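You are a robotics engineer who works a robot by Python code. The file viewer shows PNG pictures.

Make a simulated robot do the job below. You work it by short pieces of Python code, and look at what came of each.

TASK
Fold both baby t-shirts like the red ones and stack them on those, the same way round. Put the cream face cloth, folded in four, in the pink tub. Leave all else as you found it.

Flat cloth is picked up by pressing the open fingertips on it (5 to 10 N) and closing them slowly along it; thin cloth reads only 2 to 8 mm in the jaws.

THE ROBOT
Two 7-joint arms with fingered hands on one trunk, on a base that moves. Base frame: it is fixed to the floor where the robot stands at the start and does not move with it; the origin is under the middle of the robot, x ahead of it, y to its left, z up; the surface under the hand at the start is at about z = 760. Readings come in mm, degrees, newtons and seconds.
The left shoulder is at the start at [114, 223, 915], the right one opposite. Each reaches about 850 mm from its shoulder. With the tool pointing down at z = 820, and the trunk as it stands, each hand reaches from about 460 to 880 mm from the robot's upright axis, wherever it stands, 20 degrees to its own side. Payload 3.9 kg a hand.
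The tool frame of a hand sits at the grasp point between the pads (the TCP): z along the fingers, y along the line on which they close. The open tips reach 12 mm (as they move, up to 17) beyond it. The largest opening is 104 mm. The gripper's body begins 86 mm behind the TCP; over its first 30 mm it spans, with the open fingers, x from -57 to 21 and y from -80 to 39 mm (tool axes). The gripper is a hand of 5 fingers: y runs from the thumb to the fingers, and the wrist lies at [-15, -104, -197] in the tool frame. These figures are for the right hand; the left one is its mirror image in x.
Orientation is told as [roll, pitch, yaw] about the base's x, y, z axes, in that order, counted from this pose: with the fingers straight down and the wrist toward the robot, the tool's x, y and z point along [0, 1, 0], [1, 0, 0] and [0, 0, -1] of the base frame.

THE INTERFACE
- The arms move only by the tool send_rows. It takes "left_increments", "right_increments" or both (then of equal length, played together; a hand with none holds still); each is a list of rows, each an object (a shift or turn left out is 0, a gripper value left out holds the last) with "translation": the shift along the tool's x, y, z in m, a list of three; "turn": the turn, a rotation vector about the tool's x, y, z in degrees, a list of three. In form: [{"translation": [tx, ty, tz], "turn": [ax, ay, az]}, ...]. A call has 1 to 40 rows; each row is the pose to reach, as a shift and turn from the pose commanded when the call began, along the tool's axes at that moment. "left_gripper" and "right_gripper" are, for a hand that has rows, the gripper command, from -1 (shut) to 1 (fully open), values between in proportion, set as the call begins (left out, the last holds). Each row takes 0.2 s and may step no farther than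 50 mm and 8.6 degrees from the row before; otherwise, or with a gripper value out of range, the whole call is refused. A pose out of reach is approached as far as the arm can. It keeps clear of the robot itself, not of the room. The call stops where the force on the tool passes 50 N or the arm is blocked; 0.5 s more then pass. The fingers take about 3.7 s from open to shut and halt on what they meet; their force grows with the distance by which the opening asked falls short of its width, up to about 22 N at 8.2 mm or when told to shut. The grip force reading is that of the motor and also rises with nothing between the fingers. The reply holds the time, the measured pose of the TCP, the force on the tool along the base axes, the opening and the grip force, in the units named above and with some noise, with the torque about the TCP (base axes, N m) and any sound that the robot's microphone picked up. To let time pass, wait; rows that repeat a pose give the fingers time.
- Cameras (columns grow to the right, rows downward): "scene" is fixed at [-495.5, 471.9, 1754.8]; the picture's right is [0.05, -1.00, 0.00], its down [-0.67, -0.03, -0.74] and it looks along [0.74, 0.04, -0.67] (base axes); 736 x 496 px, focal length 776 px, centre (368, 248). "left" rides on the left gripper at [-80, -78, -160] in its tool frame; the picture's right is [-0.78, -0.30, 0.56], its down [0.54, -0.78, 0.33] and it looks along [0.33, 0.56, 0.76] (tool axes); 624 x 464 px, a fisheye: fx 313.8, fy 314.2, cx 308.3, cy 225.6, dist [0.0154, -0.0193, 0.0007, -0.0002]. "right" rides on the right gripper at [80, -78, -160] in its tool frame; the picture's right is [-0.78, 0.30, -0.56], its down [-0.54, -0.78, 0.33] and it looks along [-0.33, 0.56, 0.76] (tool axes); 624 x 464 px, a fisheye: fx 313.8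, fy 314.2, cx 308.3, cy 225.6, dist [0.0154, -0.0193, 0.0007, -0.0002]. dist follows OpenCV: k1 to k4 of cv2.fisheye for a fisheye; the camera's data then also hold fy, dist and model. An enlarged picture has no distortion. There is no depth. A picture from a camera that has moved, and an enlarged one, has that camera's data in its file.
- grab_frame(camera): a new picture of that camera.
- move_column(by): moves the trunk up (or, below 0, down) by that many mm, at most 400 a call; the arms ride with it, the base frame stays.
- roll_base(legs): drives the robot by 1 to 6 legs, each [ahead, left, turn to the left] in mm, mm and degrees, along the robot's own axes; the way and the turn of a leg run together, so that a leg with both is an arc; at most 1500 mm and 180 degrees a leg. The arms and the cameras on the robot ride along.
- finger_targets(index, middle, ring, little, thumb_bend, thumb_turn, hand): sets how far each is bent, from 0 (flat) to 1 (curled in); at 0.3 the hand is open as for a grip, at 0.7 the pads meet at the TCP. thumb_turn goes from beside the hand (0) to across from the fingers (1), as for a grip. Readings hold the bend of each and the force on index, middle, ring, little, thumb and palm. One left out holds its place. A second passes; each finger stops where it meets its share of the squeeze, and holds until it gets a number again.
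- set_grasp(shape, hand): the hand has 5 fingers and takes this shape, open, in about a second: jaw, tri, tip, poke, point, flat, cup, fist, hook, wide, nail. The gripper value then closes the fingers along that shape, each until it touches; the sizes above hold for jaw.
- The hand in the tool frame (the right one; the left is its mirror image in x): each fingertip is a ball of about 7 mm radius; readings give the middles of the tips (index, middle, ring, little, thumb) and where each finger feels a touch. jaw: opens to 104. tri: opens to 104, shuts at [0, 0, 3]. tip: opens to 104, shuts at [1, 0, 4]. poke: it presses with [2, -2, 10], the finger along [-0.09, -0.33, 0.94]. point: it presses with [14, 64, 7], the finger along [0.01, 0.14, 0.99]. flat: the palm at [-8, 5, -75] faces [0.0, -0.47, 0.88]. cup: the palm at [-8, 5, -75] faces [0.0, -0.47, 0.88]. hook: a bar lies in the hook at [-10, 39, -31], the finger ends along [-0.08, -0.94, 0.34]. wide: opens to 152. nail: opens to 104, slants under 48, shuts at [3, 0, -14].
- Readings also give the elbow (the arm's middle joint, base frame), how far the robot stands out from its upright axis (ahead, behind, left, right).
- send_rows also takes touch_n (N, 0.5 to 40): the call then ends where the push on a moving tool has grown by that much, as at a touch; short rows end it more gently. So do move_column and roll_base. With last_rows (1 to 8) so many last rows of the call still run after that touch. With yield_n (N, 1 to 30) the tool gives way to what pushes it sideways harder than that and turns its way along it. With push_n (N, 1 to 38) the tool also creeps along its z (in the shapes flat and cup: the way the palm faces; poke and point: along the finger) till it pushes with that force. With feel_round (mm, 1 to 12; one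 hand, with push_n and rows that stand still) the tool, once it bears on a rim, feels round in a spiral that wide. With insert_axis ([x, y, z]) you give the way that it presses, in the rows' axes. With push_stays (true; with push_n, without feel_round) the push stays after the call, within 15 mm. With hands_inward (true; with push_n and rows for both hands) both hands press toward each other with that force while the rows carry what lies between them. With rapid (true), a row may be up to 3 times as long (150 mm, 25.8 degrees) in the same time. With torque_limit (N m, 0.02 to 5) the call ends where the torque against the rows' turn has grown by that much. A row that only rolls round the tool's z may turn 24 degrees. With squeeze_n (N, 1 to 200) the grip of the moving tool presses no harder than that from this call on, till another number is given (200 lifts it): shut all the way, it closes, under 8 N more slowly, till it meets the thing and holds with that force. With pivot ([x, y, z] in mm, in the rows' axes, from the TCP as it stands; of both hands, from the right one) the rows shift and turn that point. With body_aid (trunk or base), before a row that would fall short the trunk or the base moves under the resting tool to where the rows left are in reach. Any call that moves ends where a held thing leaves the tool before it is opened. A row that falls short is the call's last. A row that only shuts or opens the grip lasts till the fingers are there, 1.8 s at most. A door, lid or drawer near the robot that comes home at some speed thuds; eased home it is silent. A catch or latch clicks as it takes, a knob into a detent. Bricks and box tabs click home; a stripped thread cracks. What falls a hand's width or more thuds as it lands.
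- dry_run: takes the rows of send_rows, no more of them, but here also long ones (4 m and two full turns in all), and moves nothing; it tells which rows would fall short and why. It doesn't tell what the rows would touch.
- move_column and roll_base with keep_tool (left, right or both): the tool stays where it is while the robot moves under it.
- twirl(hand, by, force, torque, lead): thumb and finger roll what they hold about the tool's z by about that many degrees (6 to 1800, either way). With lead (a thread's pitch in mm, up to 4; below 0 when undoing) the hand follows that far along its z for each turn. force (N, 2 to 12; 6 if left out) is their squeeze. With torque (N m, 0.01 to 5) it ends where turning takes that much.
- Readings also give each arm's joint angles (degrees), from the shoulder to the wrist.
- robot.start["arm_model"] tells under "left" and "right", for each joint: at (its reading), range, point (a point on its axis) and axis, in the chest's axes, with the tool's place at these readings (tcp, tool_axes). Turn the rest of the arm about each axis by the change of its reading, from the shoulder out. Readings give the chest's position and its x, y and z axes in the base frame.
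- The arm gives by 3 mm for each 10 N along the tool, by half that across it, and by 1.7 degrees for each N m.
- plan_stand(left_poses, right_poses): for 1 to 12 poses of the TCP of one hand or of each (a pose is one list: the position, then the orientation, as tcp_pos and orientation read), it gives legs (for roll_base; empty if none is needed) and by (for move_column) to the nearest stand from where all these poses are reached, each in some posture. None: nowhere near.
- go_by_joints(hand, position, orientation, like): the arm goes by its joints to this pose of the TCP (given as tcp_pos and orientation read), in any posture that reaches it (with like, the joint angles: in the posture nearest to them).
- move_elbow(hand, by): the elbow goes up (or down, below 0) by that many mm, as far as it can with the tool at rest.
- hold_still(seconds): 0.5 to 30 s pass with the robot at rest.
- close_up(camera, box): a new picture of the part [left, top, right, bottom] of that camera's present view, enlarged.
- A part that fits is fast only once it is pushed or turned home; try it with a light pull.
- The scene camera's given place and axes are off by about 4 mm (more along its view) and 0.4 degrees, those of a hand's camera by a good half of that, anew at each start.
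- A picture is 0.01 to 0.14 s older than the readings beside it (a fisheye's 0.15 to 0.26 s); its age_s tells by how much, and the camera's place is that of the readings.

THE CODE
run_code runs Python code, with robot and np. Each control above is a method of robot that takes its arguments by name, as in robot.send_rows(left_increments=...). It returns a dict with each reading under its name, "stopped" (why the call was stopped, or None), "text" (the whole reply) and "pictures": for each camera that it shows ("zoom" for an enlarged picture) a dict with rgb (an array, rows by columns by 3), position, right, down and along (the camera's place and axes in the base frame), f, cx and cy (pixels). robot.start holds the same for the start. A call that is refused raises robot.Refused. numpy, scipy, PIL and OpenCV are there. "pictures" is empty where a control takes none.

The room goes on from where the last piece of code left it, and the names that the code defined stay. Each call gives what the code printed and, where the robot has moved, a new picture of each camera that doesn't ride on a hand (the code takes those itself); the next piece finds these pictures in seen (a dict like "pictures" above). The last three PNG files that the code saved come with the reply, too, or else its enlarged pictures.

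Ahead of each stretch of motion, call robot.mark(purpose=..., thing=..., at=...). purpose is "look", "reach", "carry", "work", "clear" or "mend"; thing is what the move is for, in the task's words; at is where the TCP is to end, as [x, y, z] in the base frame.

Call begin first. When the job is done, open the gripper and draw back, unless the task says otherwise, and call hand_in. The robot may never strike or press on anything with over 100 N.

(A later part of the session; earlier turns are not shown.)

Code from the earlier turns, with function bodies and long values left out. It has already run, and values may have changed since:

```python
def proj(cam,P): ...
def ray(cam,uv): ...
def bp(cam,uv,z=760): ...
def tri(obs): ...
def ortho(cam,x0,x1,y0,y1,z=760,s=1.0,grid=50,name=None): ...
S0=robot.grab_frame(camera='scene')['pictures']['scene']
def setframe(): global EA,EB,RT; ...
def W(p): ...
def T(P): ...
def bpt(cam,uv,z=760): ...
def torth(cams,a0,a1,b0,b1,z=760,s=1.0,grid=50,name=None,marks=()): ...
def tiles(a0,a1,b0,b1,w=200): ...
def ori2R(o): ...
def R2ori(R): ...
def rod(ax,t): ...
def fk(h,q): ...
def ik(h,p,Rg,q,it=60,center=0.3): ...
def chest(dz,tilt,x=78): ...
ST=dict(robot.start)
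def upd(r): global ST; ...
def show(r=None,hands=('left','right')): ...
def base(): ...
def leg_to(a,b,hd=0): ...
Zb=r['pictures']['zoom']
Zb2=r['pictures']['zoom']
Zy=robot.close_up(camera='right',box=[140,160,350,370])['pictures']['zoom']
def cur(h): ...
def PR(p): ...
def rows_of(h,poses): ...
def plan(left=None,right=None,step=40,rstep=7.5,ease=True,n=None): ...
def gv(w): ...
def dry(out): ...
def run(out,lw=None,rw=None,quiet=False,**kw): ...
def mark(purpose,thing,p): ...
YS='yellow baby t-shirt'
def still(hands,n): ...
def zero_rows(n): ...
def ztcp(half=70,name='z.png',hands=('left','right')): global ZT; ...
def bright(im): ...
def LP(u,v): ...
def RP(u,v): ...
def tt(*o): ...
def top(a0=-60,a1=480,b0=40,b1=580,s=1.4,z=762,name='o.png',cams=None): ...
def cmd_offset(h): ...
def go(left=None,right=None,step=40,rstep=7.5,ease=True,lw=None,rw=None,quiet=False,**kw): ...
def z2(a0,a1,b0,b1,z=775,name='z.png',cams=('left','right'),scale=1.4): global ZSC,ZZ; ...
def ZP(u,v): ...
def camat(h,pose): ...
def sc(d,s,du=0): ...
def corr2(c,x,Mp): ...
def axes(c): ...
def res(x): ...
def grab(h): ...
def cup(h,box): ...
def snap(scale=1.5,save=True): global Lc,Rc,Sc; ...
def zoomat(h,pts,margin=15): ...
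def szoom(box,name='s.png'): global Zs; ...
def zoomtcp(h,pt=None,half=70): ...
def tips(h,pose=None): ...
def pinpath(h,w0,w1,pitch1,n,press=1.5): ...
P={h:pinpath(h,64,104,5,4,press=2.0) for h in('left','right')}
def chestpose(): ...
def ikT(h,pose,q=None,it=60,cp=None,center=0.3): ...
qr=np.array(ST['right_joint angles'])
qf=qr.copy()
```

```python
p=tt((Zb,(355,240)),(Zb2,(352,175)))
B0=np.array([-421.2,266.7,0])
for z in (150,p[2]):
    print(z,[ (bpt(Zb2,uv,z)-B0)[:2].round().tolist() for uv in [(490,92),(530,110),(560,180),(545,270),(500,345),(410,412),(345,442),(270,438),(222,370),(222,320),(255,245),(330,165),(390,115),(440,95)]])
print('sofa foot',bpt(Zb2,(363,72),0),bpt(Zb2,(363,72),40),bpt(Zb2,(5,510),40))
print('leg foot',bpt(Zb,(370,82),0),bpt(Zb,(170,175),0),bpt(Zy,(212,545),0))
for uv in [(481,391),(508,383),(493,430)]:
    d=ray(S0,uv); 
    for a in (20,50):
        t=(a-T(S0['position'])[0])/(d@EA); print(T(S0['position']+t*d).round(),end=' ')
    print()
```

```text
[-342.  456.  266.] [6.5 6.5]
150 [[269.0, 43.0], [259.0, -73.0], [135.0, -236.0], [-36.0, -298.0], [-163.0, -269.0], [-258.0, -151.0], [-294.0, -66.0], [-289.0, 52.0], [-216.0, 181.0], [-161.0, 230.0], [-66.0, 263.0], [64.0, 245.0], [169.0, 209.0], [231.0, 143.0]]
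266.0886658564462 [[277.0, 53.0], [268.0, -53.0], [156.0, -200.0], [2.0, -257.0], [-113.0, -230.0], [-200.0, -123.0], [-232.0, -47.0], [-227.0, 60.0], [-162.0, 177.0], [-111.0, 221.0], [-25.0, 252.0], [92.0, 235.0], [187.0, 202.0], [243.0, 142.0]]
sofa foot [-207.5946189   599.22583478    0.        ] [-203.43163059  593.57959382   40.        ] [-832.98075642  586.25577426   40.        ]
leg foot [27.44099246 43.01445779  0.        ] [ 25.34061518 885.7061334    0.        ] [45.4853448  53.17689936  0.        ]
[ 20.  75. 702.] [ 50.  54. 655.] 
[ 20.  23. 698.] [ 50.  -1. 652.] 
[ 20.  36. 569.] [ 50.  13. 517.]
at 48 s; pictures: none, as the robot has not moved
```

```python
def cp_at(a,b,hd=0,dz=0,dx=-22,tilt=1):
    Rz=rod([0,0,1],np.radians(hd)); return W(np.array([a,b,1208+dz])+Rz@[dx,0,0]),RT@Rz@rod([0,1,0],np.radians(tilt))
QS=[55,25,-75,85,70,-48,-20]
def chk(cp,h,poses,q=None):
    q=QS if q is None else q
    for p in poses:
        q,e,mg,pts=ikT(h,p,q,it=50,cp=cp); print(' ',h,p,q.round().astype(int).tolist(),'e%.0f m%.0f'%(e,mg),'elbow',pts[3].round().astype(int).tolist())
cp=cp_at(-215,295)
chk(cp,'left',[[270,400,775,0,0,-60],[360,435,775,0,0,-90],[360,320,785,0,0,-90],[130,110,775,0,0,-90],[130,345,785,0,0,-90],[50,370,775,0,0,-20],[50,370,775,0,0,0],[350,370,775,0,0,0]])
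chk(cp,'right',[[55,365,775,0,0,60],[130,495,775,0,0,90],[130,260,785,0,0,90],[360,170,775,0,0,90],[360,285,775,0,0,90],[50,240,775,0,0,20]])
```

```text
left [270, 400, 775, 0, 0, -60] [49, 37, -70, 85, 70, -45, -20] e0 m59 elbow [10, 697, 1031]
  left [360, 435, 775, 0, 0, -90] [62, 14, -60, 28, 96, -72, -90] e0 m26 elbow [88, 579, 1060]
  left [360, 320, 785, 0, 0, -90] [63, 2, -59, 26, 90, -67, -82] e0 m24 elbow [96, 511, 1064]
  left [130, 110, 775, 0, 0, -90] [48, 0, -79, 78, 58, -55, -21] e0 m23 elbow [44, 500, 987]
  left [130, 345, 785, 0, 0, -90] [44, 39, -72, 105, 73, -54, -36] e0 m39 elbow [-13, 706, 1016]
  left [50, 370, 775, 0, 0, -20] [5, 36, -59, 131, -5, -75, 48] e0 m13 elbow [-167, 694, 934]
  left [50, 370, 775, 0, 0, 0] [-4, 24, -53, 129, -20, -86, 55] e0 m15 elbow [-210, 635, 902]
  left [350, 370, 775, 0, 0, 0] [37, 11, -44, 77, 7, -68, 42] e0 m34 elbow [2, 565, 953]
  right [55, 365, 775, 0, 0, 60] [34, 22, -80, 115, 21, -64, 27] e0 m29 elbow [-25, -32, 948]
  right [130, 495, 775, 0, 0, 90] [52, -2, -84, 75, 61, -51, -18] e0 m21 elbow [56, 102, 1002]
  right [130, 260, 785, 0, 0, 90] [48, 37, -77, 104, 72, -52, -32] e0 m40 elbow [5, -110, 1022]
  right [360, 170, 775, 0, 0, 90] [62, 13, -62, 29, 97, -70, -88] e0 m27 elbow [89, 14, 1059]
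  right [360, 285, 775, 0, 0, 90] [65, -3, -59, 16, 91, -66, -86] e0 m14 elbow [98, 107, 1072]
  right [50, 240, 775, 0, 0, 20] [9, 32, -63, 129, -6, -78, 50] e0 m15 elbow [-151, -89, 924]
at 48 s; pictures: none, as the robot has not moved
```

```python
def gbj(h,pose,like):
    p,Rr=PR(np.array(pose,float))
    r=robot.go_by_joints(hand=h,position=p.tolist(),orientation=R2ori(Rr).tolist(),like=[float(x) for x in like]); show(r,(h,)); return r
def drive(a,b,**kw):
    c=base(); th=np.radians(c[2]); d=np.array([a-c[0],b-c[1]])
    r=robot.roll_base(legs=[[float(d[0]*np.cos(th)+d[1]*np.sin(th)),float(-d[0]*np.sin(th)+d[1]*np.cos(th)),0]],**kw); show(r); print('base',base().round(1)); return r
mark('mend',YS,[65,360,875])
gbj('right',[-75,332,875,0,0,60],[40,25,-80,115,25,-70,25])
drive(-210,295)
snap(); top(z=765)
```

```text
t 53.3 stopped None
right tab [-74.8 332.6 874.7] ori [-0.2 -0.2 59.9] F [0.0, 0.1, 0.2] w 97.9 gf 0.2 ff [0.0, 0.0, 0.0, 0.0, 0.0, 0.0] q [42, 20, -74, 127, 30, -79, 30]
t 55.2 stopped None
left tab [332.3 461.9 875. ] ori [0.1 0.9 0.3] F [0.0, -0.3, -0.1] w 103.0 gf 0.1 ff [0.0, 0.0, 0.0, 0.1, 0.0, 0.0] q [43, 30, -45, 98, 25, -81, 44]
right tab [ 67.3 362.4 874. ] ori [ 0.   0.2 60.2] F [-0.1, 0.3, -0.1] w 97.9 gf 0.0 ff [0.1, 0.0, 0.0, 0.0, 0.0, 0.0] q [42, 20, -74, 126, 31, -80, 29]
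base [-2.079e+02  2.970e+02 -2.000e-01]
at 55 s; pictures: scene, hands.png, o.png
```

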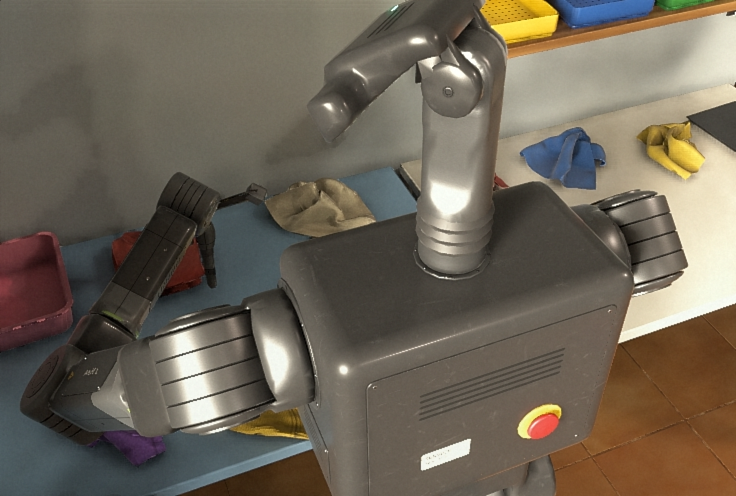

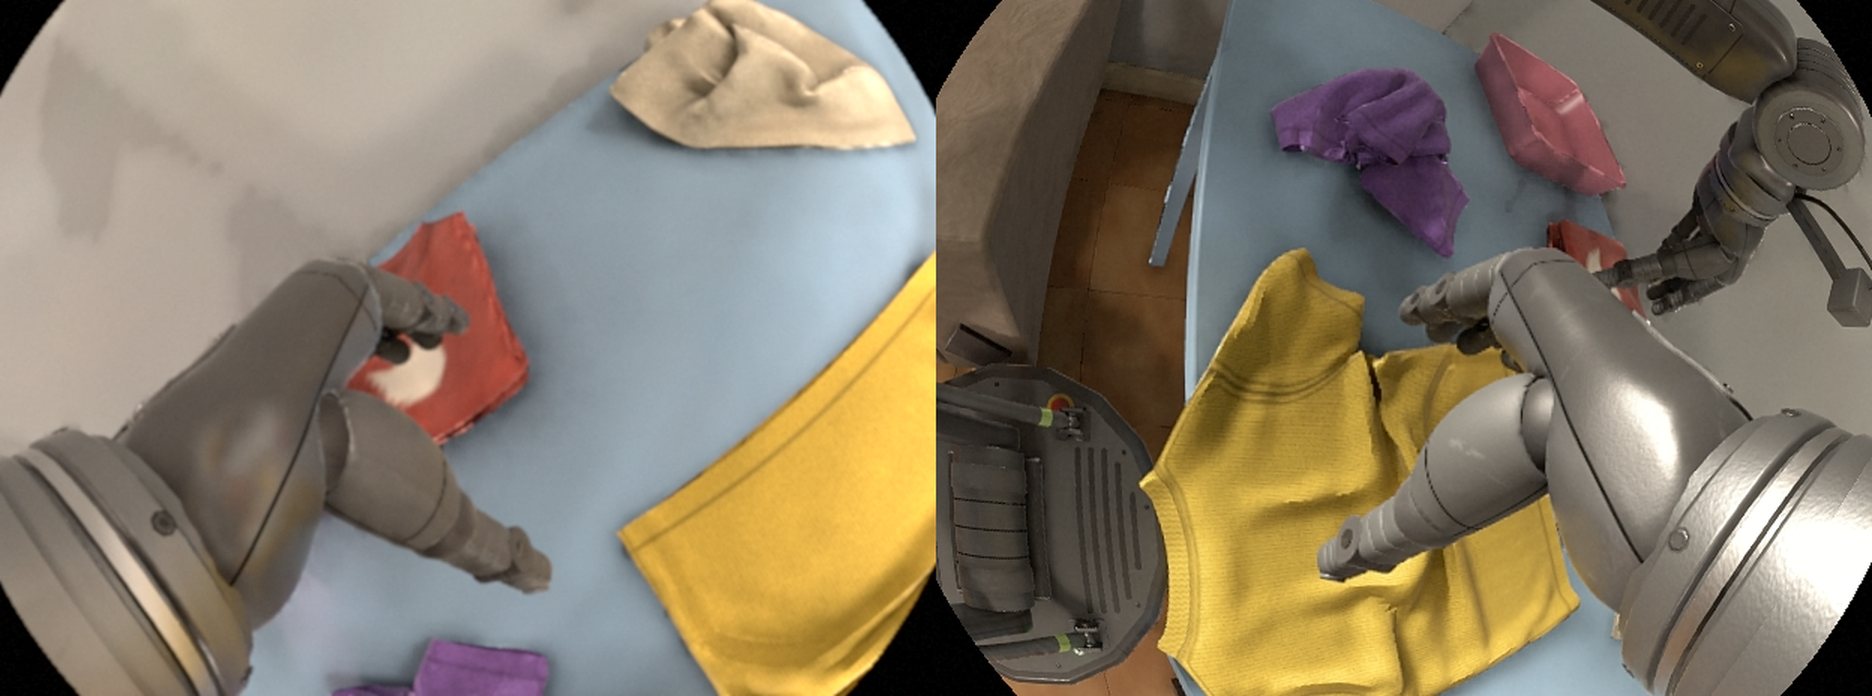

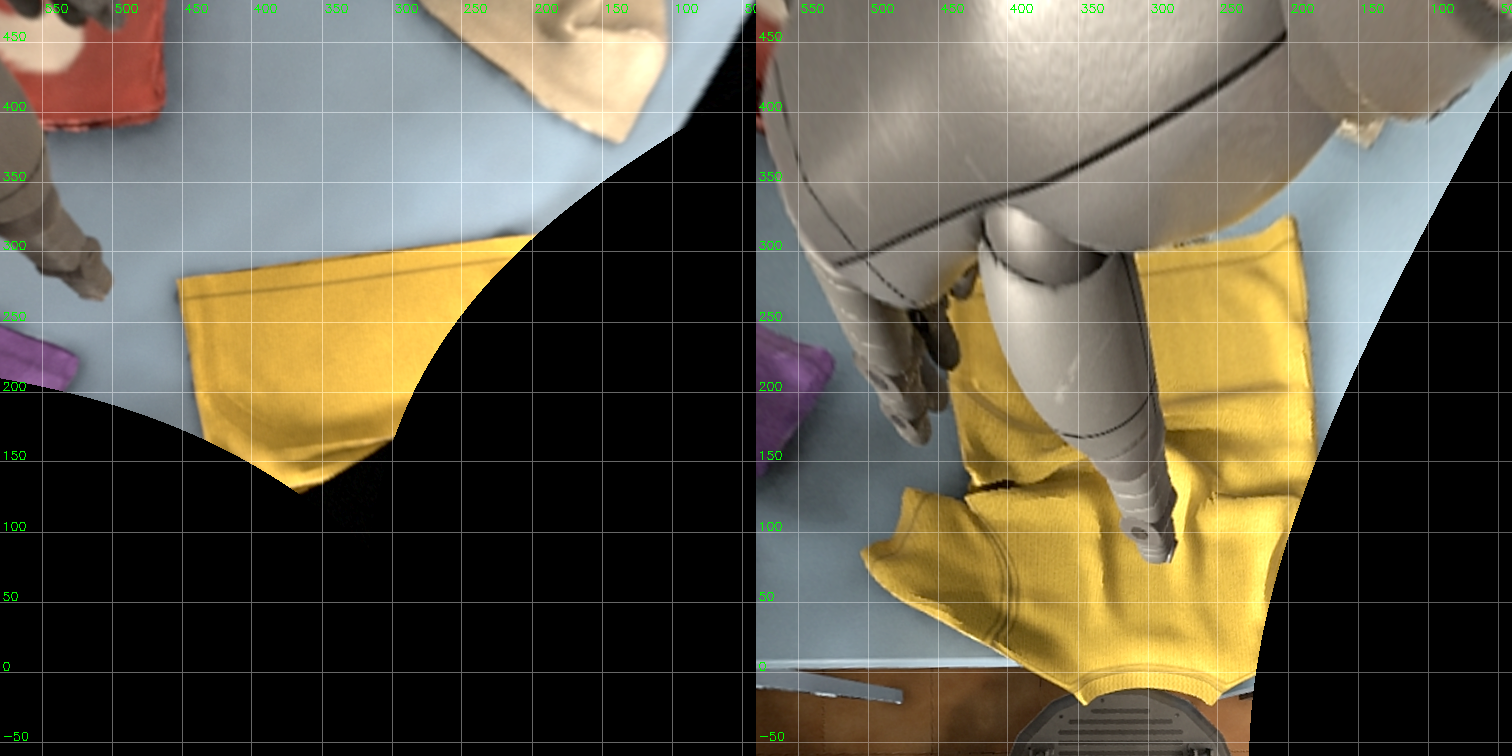

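```python
mark('mend',YS,[257,357,775])
r=go(left=[[270,375,820,0,0,-70],[257,357,778,0,0,-83]],right=[[40,330,815,0,0,86],[35,325,778,0,0,90]],step=25,lw=104,rw=104)
r=robot.send_rows(left_increments=zero_rows(3),right_increments=zero_rows(3),push_n=4); show(r)
print(tips('left'),tips('right'))
zl,zr=cur('left')[2],cur('right')[2]
mark('mend',YS,[338,342,775])
r=go(left=[[297,348,zl,0,0,-89],[339,342,zl,0,0,-90]],right=[[37,325,zr],[73,327,zr]],step=12,push_n=4)
snap(); top(z=765)
```

```text
t 58.3 stopped None
left tab [256.  355.9 778.6] ori [  0.    0.1 -82.9] F [0.1, -0.2, 0.2] w 103.0 gf 0.0 ff [0.1, 0.0, 0.0, 0.0, 0.0, 0.0] q [44, 27, -57, 80, 75, -62, -48]
right tab [ 34.2 324.1 777.9] ori [-0.1  0.1 89.7] F [0.0, 0.0, 0.1] w 97.9 gf 0.0 ff [0.1, 0.1, 0.0, 0.1, 0.0, 0.0] q [41, 31, -83, 117, 48, -55, -8]
t 59.4 stopped None
left tab [256.6 356.2 774.1] ori [  0.    0.1 -82.8] F [0.0, -0.1, 0.5] w 103.0 gf 0.0 ff [0.1, 0.1, 0.0, 0.0, 0.0, 0.0] q [44, 26, -57, 80, 75, -62, -49]
right tab [ 34.5 324.8 773.3] ori [-0.1  0.1 89.7] F [0.0, 0.1, 0.3] w 97.9 gf 0.1 ff [0.1, 0.0, 0.0, 0.0, 0.0, 0.0] q [40, 31, -83, 116, 48, -54, -9]
[[258.4 299.1 770.8]
 [274.6 299.7 769.9]
 [291.7 301.  774.4]
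 [306.6 305.3 794.1]
 [249.  415.7 771.9]] [[ 28.9 383.4 770.6]
 [ 46.2 384.4 769.6]
 [ 61.7 384.9 773.8]
 [ 76.6 378.4 791. ]
 [ 34.  264.6 771.2]]
t 61.8 stopped None
left tab [338.2 341.1 772.4] ori [  0.1  -0.5 -90.3] F [-1.3, -0.4, 3.9] w 96.8 gf 0.0 ff [0.0, 0.0, 0.0, 0.0, 0.0, 0.0] q [55, 11, -55, 45, 84, -68, -74]
right tab [ 72.2 327.3 771.9] ori [-0.1 -0.6 90. ] F [-1.0, -0.6, 4.5] w 103.3 gf 0.0 ff [0.0, 0.1, 0.0, 0.1, 0.0, 0.1] q [44, 29, -82, 110, 55, -52, -15]
at 62 s; pictures: scene, hands.png, o.png
```

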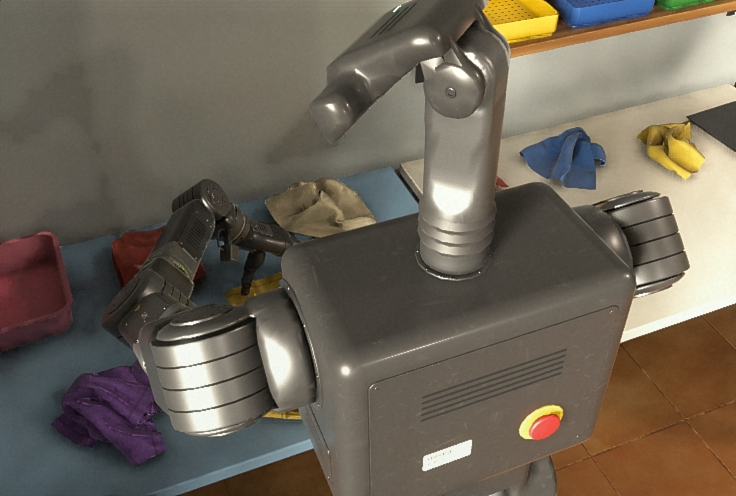

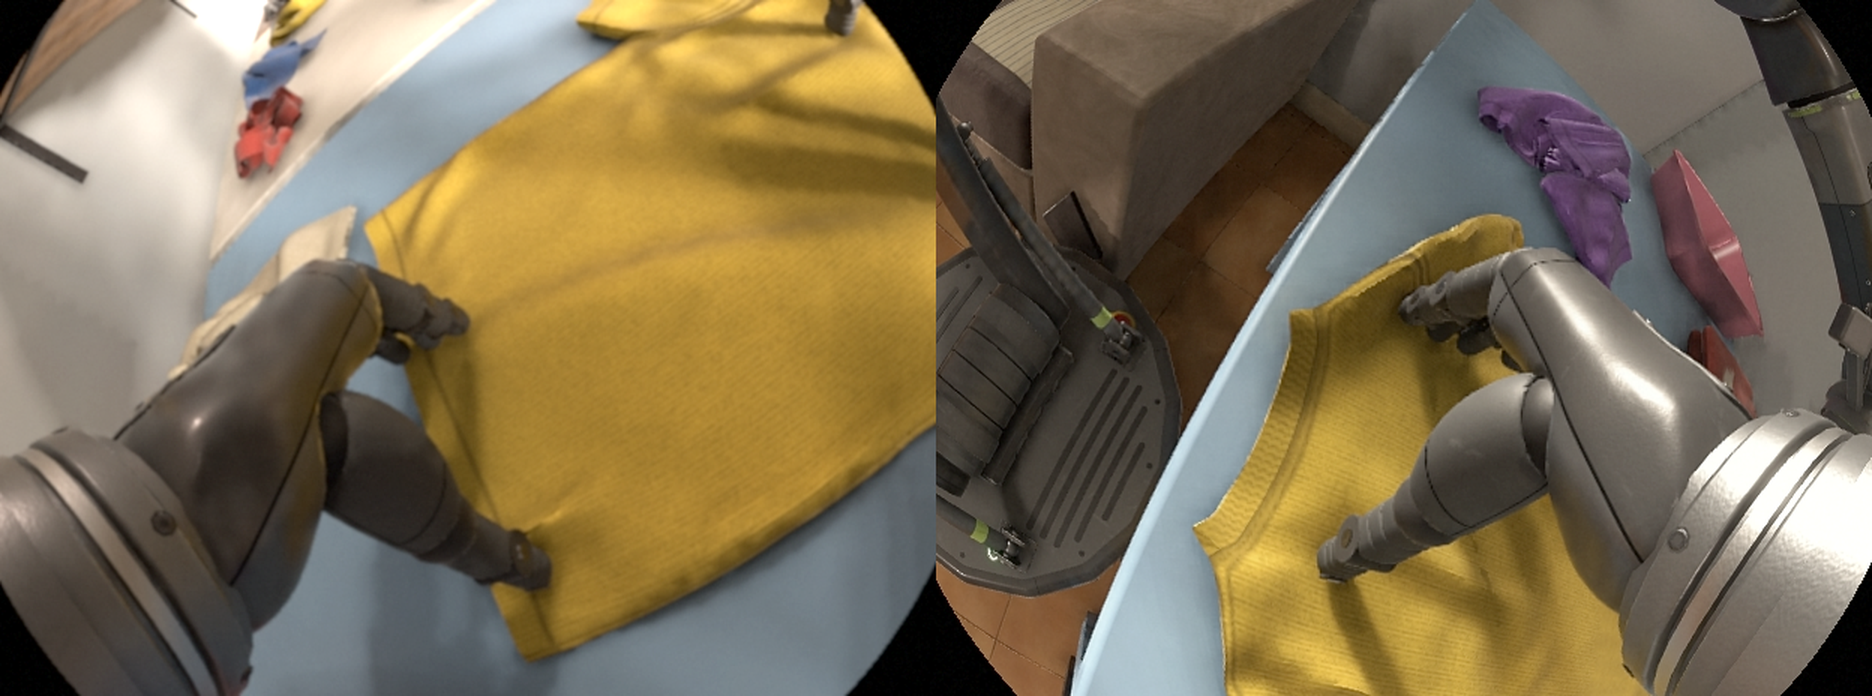

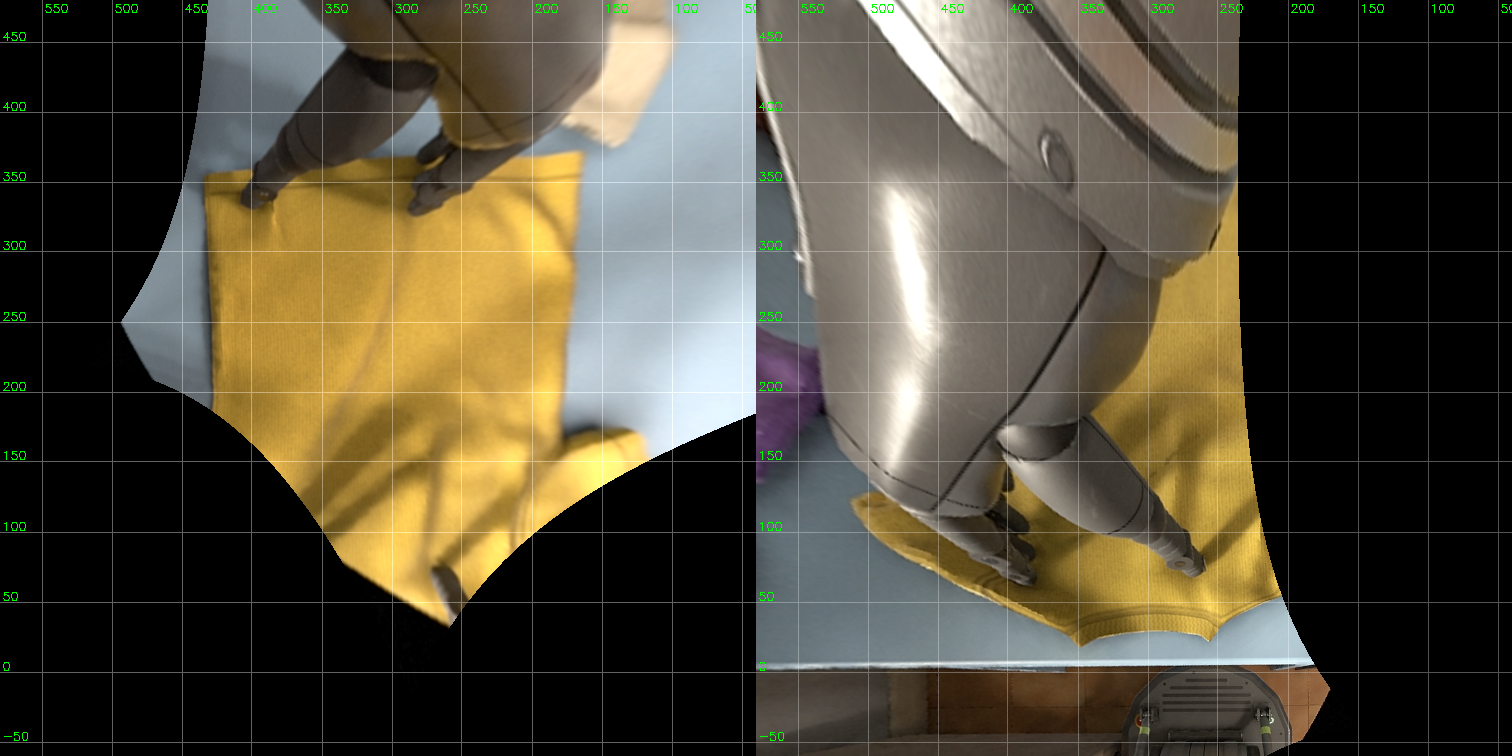

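```python
zl,zr=cur('left')[2],cur('right')[2]
r=go(left=[[347,341,zl,0,0,-92]],right=[[72,327,zr]],step=5,push_n=4)
mark('reach',YS,[330,420,860])
r=go(left=[[345,345,800,0,0,-92],[330,420,862,0,0,-90]],right=[[73,330,800,0,0,90],[130,400,862,0,0,90]],step=25)
snap(); top(z=765)
```

```text
t 65.3 stopped None
left tab [347.2 341.1 772.6] ori [  0.2   0.1 -92.3] F [-1.6, -0.7, 3.7] w 96.1 gf 0.1 ff [0.0, 0.0, 0.1, 0.0, 0.0, 0.0] q [58, 8, -55, 38, 84, -70, -79]
right tab [ 73.2 327.1 771.8] ori [-0.2 -0.4 89.8] F [0.3, 0.4, 3.4] w 103.0 gf 0.0 ff [0.0, 0.1, 0.1, 0.0, 0.0, 0.0] q [44, 29, -82, 110, 55, -52, -15]
t 68.4 stopped None
left tab [330.1 420.9 860.6] ori [ -0.4   0.5 -89.8] F [0.0, -0.3, 0.1] w 94.0 gf 0.1 ff [0.0, 0.1, 0.0, 0.0, 0.1, 0.0] q [57, 25, -50, 64, 85, -79, -65]
right tab [129.3 399.6 859.9] ori [ 0.2  0.4 90.3] F [0.0, -0.2, 0.0] w 103.0 gf 0.0 ff [0.0, 0.1, 0.0, 0.0, 0.0, 0.1] q [56, 16, -76, 102, 64, -63, -12]
at 69 s; pictures: scene, hands.png, o.png
```

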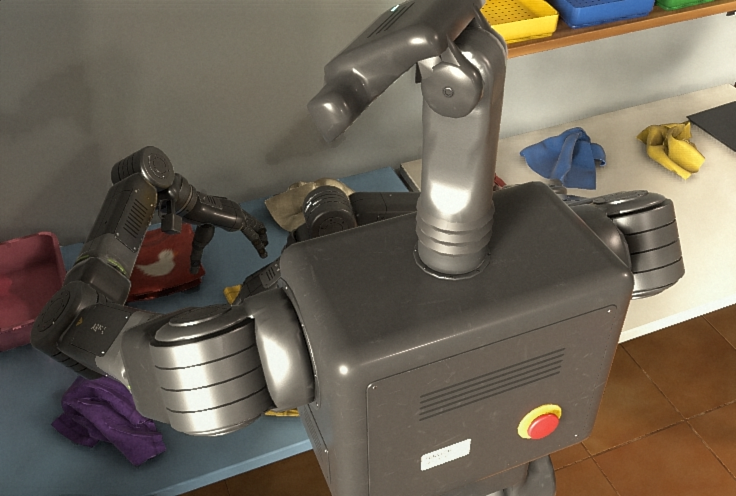

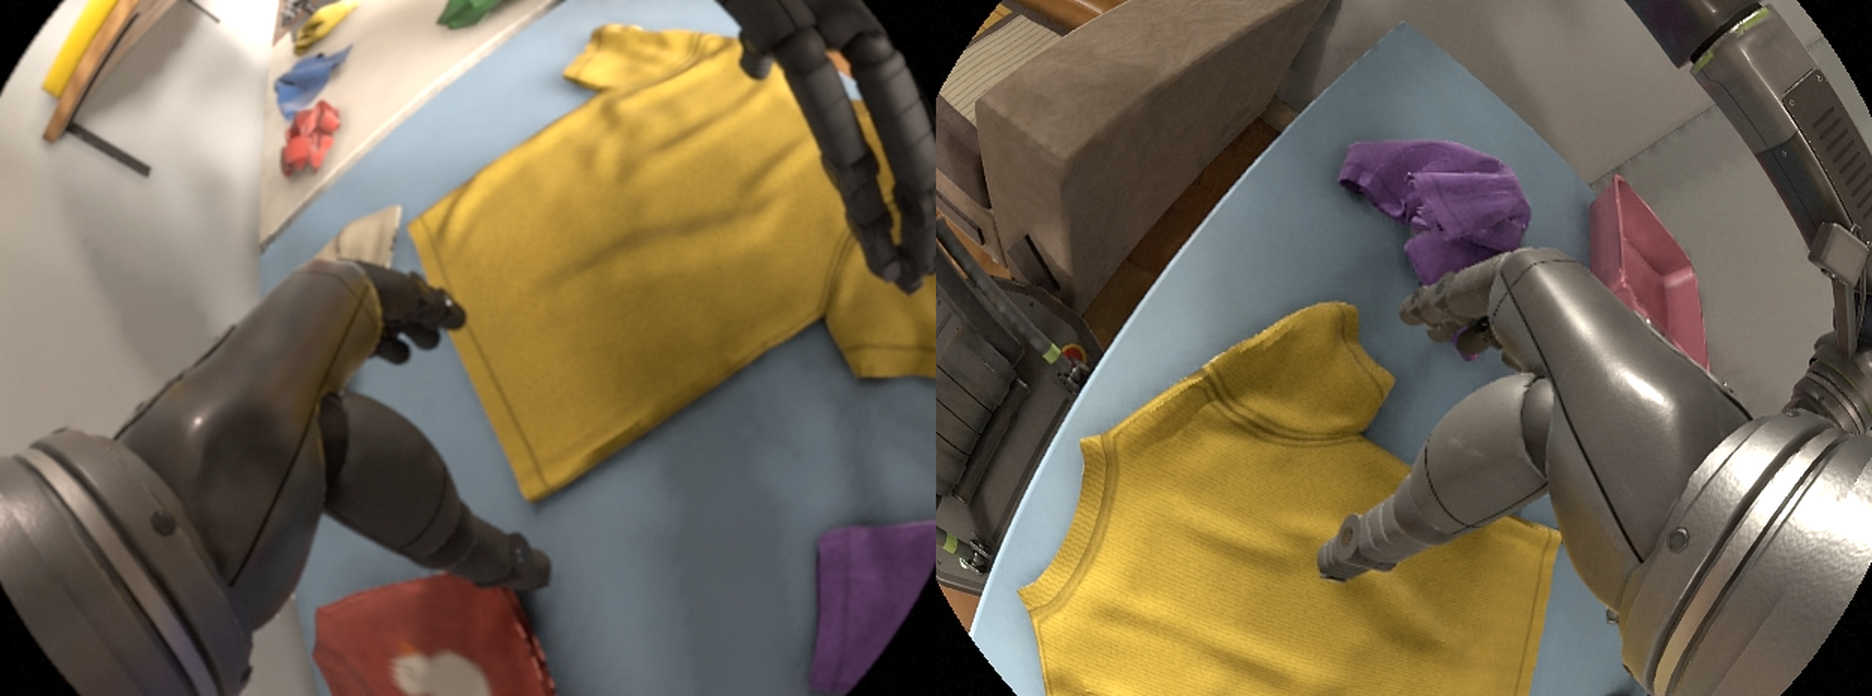

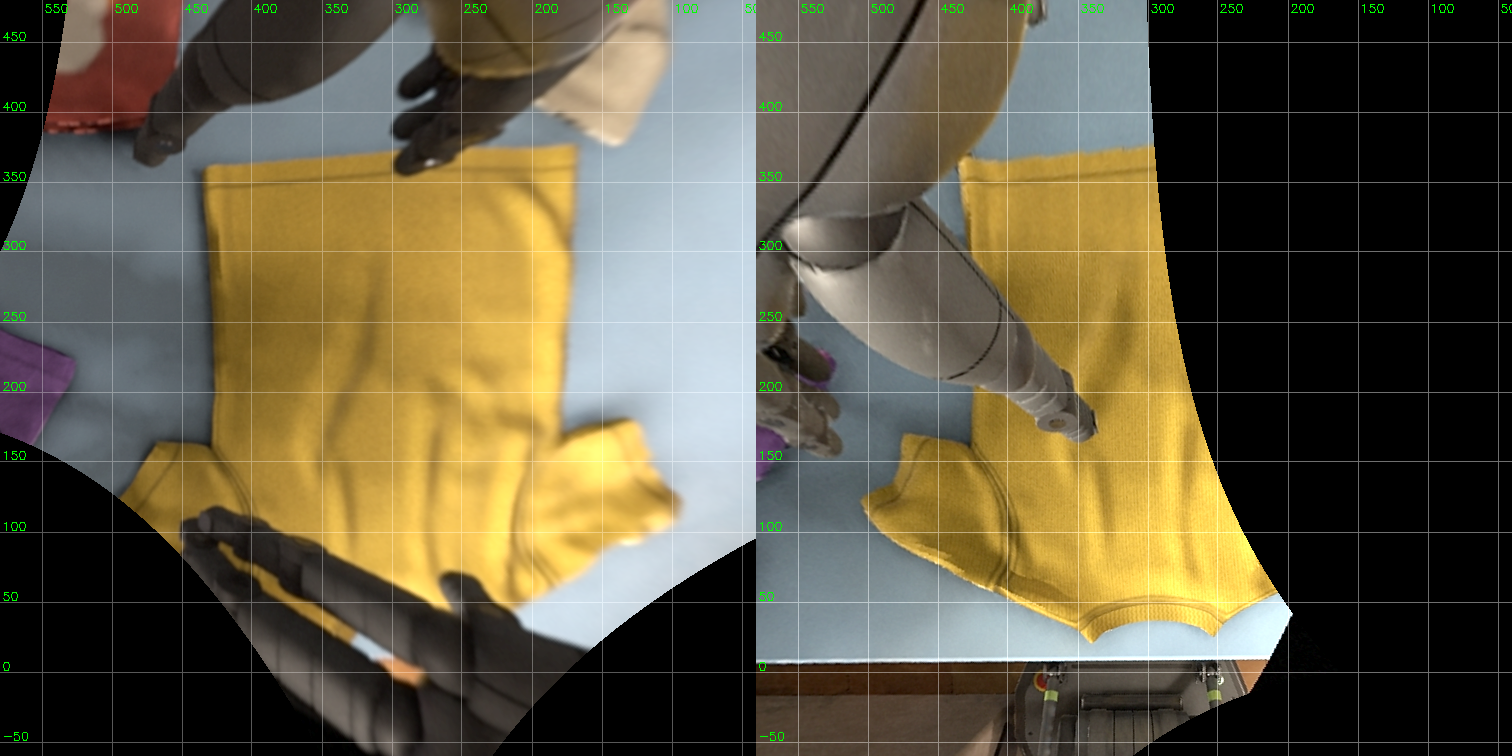

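```python
mark('work',YS,[122,436,775])
r=go(left=[[160,432,830],[122,432,778,0,0,-90]],right=[[124,215,835],[122,175,778,0,0,90]],step=30,lw=30,rw=30)
r=robot.send_rows(left_increments=zero_rows(3),right_increments=zero_rows(3),push_n=4); show(r)
zl,zr=cur('left')[2],cur('right')[2]
r=go(left=[[122,446,zl]],right=[[122,159,zr]],step=4,push_n=4)
snap(); top(z=765)
```

```text
t 72.7 stopped None
left tab [121.7 430.1 777.6] ori [ -0.   -0.1 -89.8] F [0.2, -0.2, 0.3] w 27.7 gf 0.1 ff [0.0, 0.1, 0.0, 0.1, 0.0, 0.1] q [28, 48, -53, 108, 76, -60, -50]
right tab [121.2 175.7 777.9] ori [-0.1 -0.2 89.8] F [-0.1, 0.0, 0.1] w 31.0 gf 0.0 ff [0.1, 0.1, 0.0, 0.0, 0.0, 0.0] q [43, 50, -73, 108, 80, -49, -44]
t 73.6 stopped None
left tab [121.7 430.1 774. ] ori [  0.1  -0.1 -89.8] F [-0.4, -0.3, 2.2] w 27.7 gf 0.1 ff [0.0, 0.0, 0.0, 0.0, 0.0, 0.0] q [27, 47, -53, 108, 76, -60, -50]
right tab [121.7 175.9 773.9] ori [-0.1 -0.2 89.8] F [0.0, 0.1, 0.4] w 31.0 gf 0.0 ff [0.0, 0.0, 0.1, 0.0, 0.1, 0.0] q [42, 50, -74, 108, 80, -49, -45]
t 75.6 stopped None
left tab [121.7 445.5 773.1] ori [  0.1  -0.3 -89.8] F [0.6, -1.3, 3.0] w 32.0 gf 0.4 ff [0.0, 0.0, 0.0, 0.0, 0.0, 0.0] q [27, 49, -52, 107, 79, -60, -53]
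right tab [122.3 160.5 773.1] ori [-0.2 -0.4 89.8] F [-1.2, 2.1, 4.4] w 29.9 gf 0.0 ff [0.2, 0.1, 0.0, 0.0, 0.1, 0.0] q [42, 52, -73, 107, 83, -49, -48]
at 76 s; pictures: scene, hands.png, o.png
```

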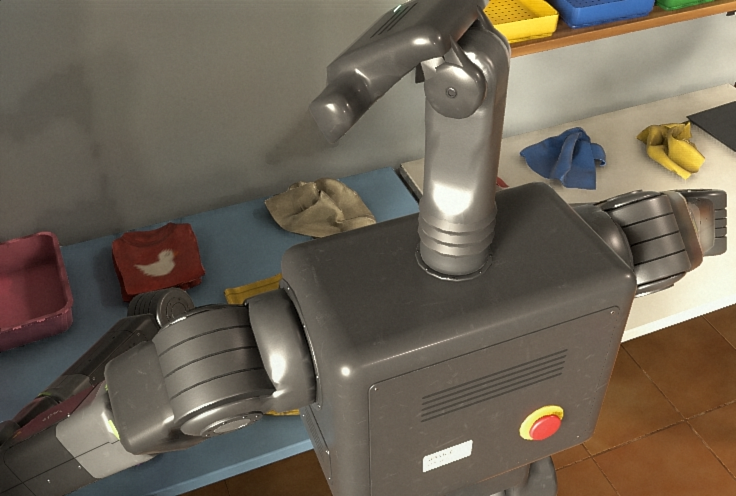

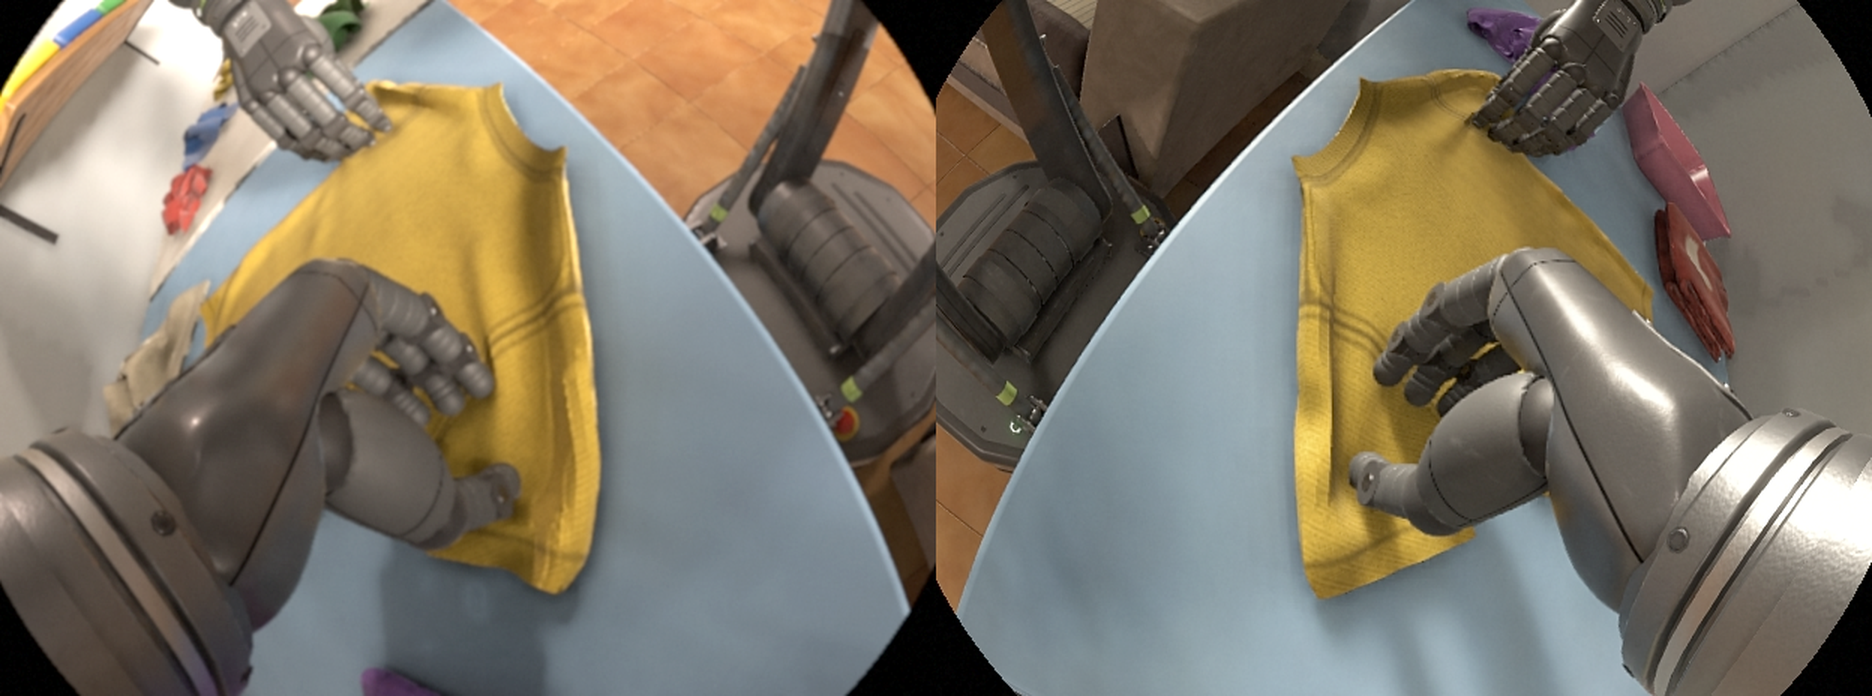

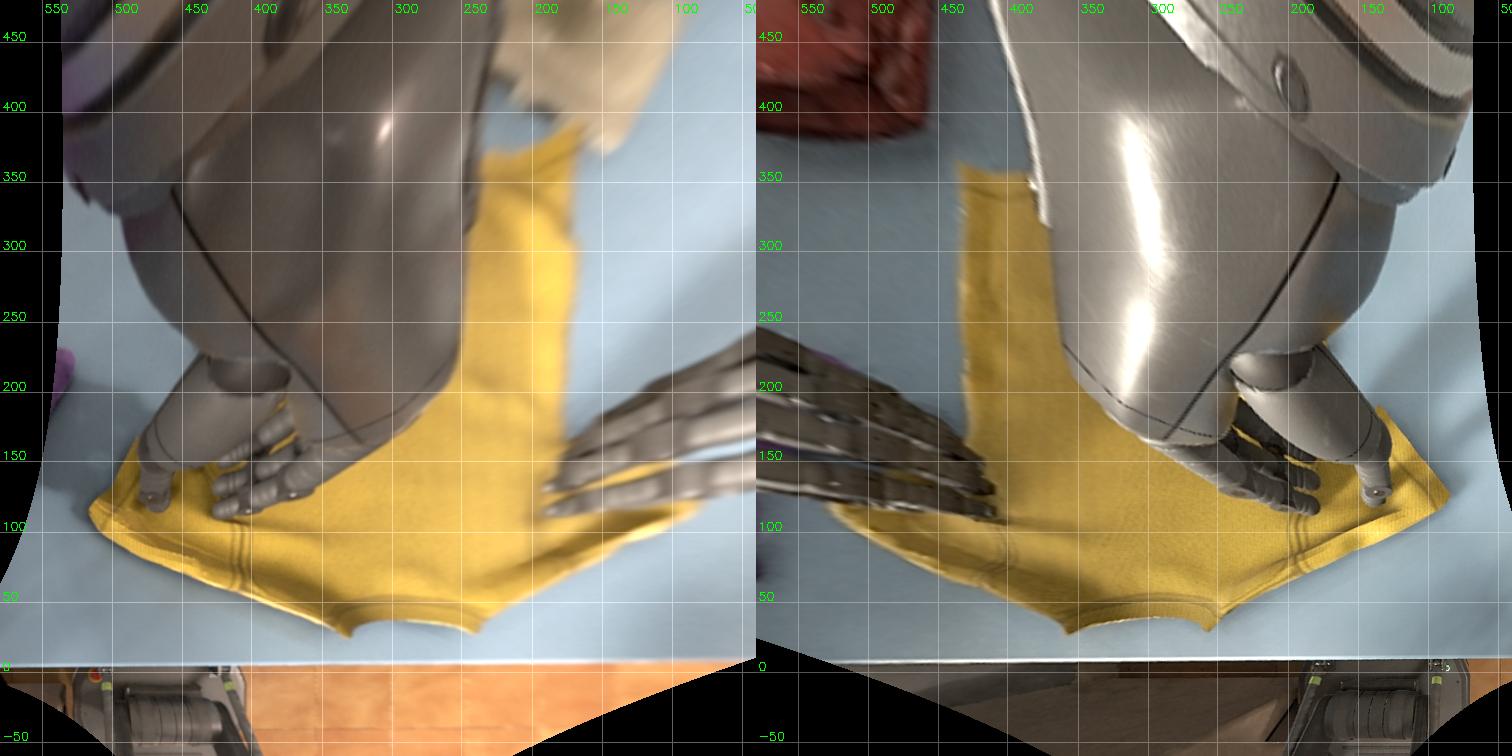

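```python
mark('reach',YS,[335,415,800])
r=go(left=[[126,446,800],[250,430,830],[335,415,805,0,0,-90]],right=[[122,162,800],[128,300,835],[135,482,805,0,0,90]],step=35)
r=None
snap(); top(z=764,b0=200,b1=600,a0=0,a1=420,s=1.9)
print(tips('left'),tips('right'))
```

```text
t 76.7 stopped stopped in row 3 (left hand): the held thing left the tool; the commanded pose is now the measured one
left tab [142.6 445.  809.5] ori [ -0.   -0.1 -89.8] F [-0.2, -0.4, 0.0] w 29.5 gf 0.1 ff [0.1, 0.0, 0.1, 0.0, 0.0, 0.0] q [31, 49, -51, 108, 81, -64, -50]
right tab [122.8 174.1 810. ] ori [ 0.  -0.1 89.8] F [0.0, -0.1, -0.3] w 30.2 gf 0.0 ff [0.1, 0.0, 0.1, 0.1, 0.0, 0.1] q [45, 52, -72, 112, 81, -52, -42]
[[137.2 422.8 805.2]
 [153.5 423.7 806.2]
 [170.3 422.5 809.8]
 [186.4 421.7 821.2]
 [142.4 468.6 806.2]] [[116.7 195.5 806.8]
 [133.1 195.7 805.8]
 [149.5 196.2 809.8]
 [164.9 198.9 822.3]
 [122.8 151.6 806.9]]
at 77 s; pictures: scene, hands.png, o.png
```

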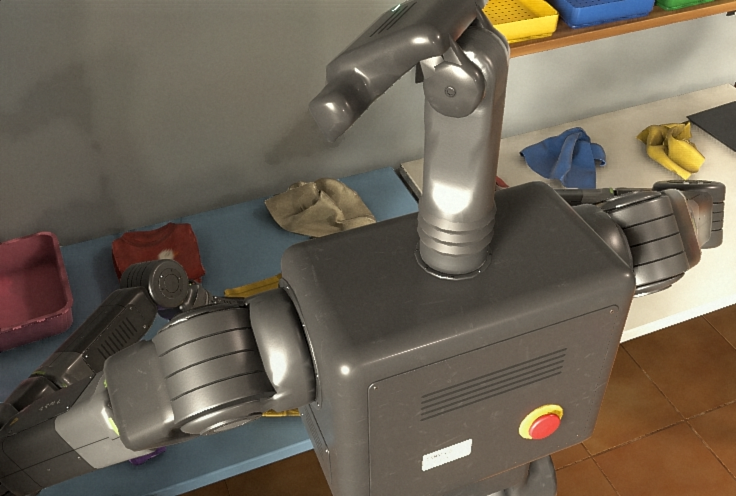

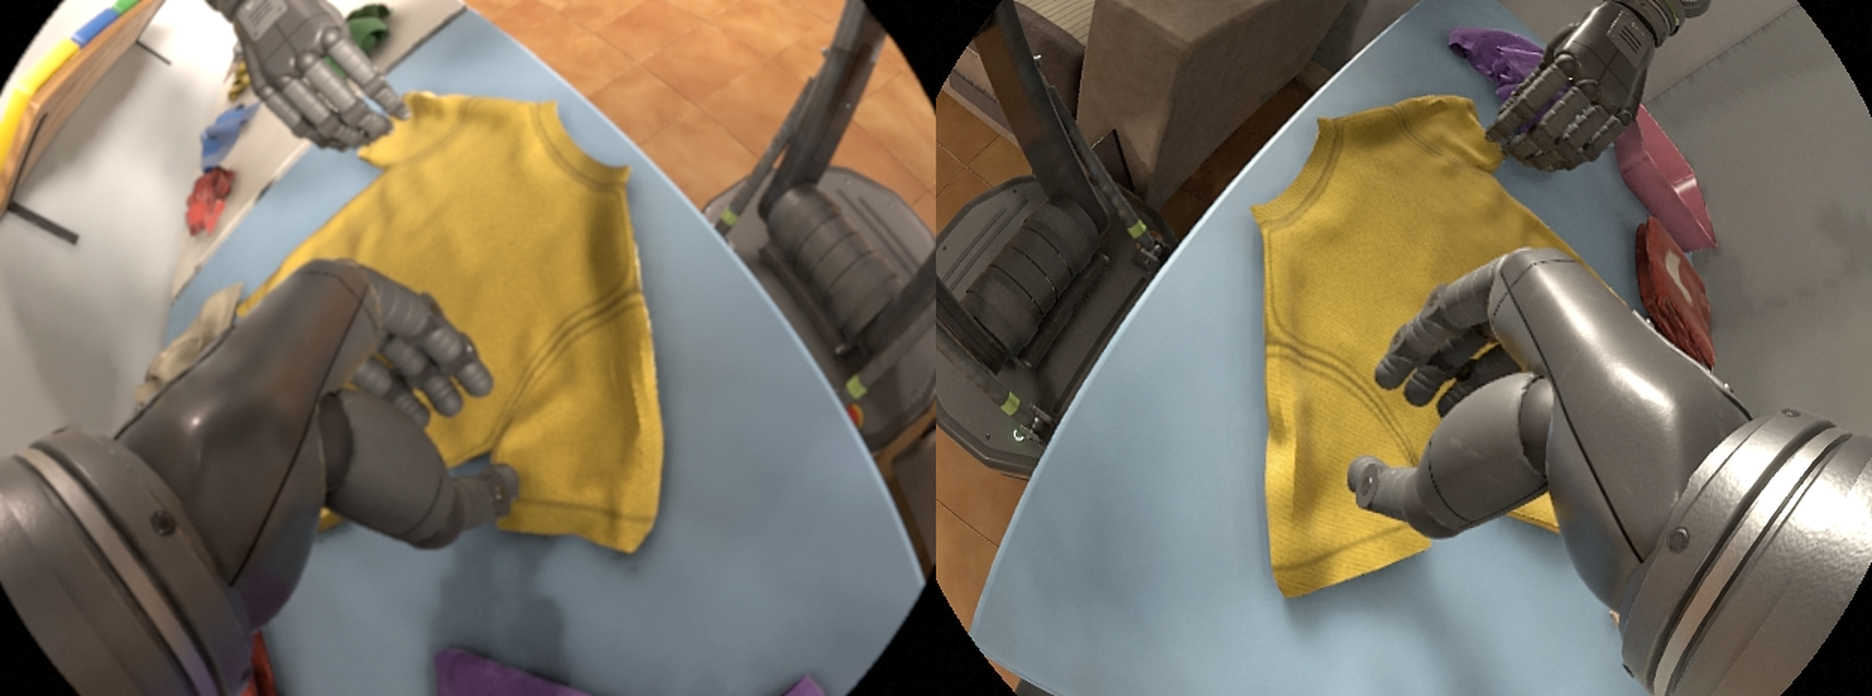

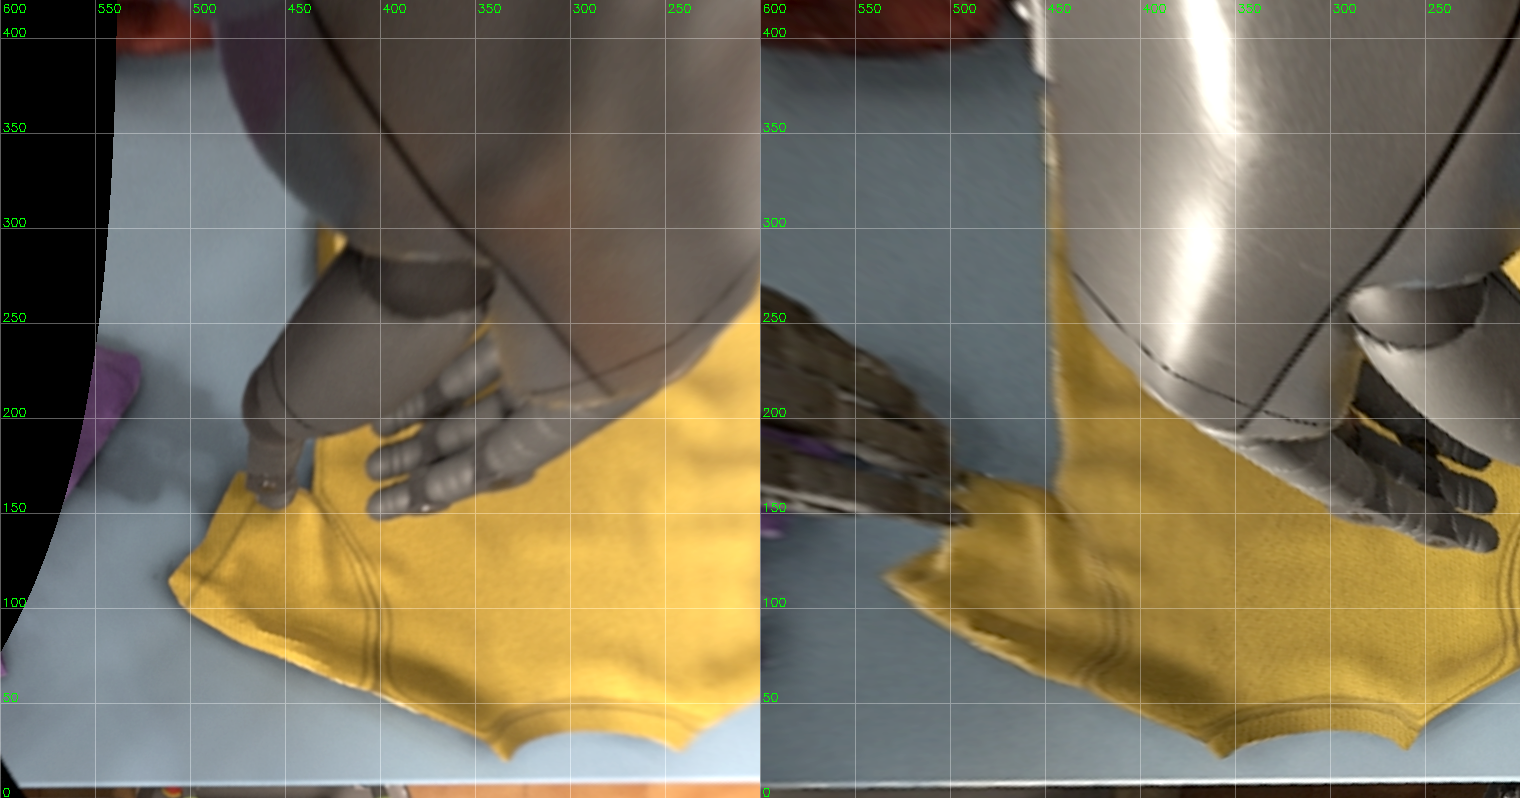

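```python
r=go(left=[[250,430,825],[335,415,805,0,0,-90]],right=[[128,300,830],[135,480,805,0,0,90]],step=35,lw=26,rw=30)
snap(); top(z=764,b0=200,b1=600,a0=0,a1=420,s=1.9)
print(tips('left'),tips('right'))
```

```text
t 79.9 stopped None
left tab [334.6 415.3 804.8] ori [ -0.   -0.2 -89.8] F [-0.2, -0.2, -0.1] w 28.4 gf 0.1 ff [0.0, 0.1, 0.0, 0.1, 0.0, 0.0] q [54, 21, -51, 55, 85, -74, -73]
right tab [134.2 479.9 805.4] ori [-0.1 -0.2 89.8] F [-0.2, 0.0, -0.2] w 30.2 gf 0.1 ff [0.0, 0.1, 0.0, 0.0, 0.0, 0.1] q [51, 2, -79, 84, 58, -57, -16]
[[328.5 394.8 800.9]
 [345.6 394.2 801.2]
 [361.9 395.2 805.2]
 [378.  392.4 817.1]
 [334.5 436.2 801.2]] [[128.1 501.3 802.3]
 [144.5 501.5 801.3]
 [160.9 502.  805.3]
 [176.3 504.7 817.9]
 [134.3 457.4 802.2]]
at 80 s; pictures: scene, hands.png, o.png
```

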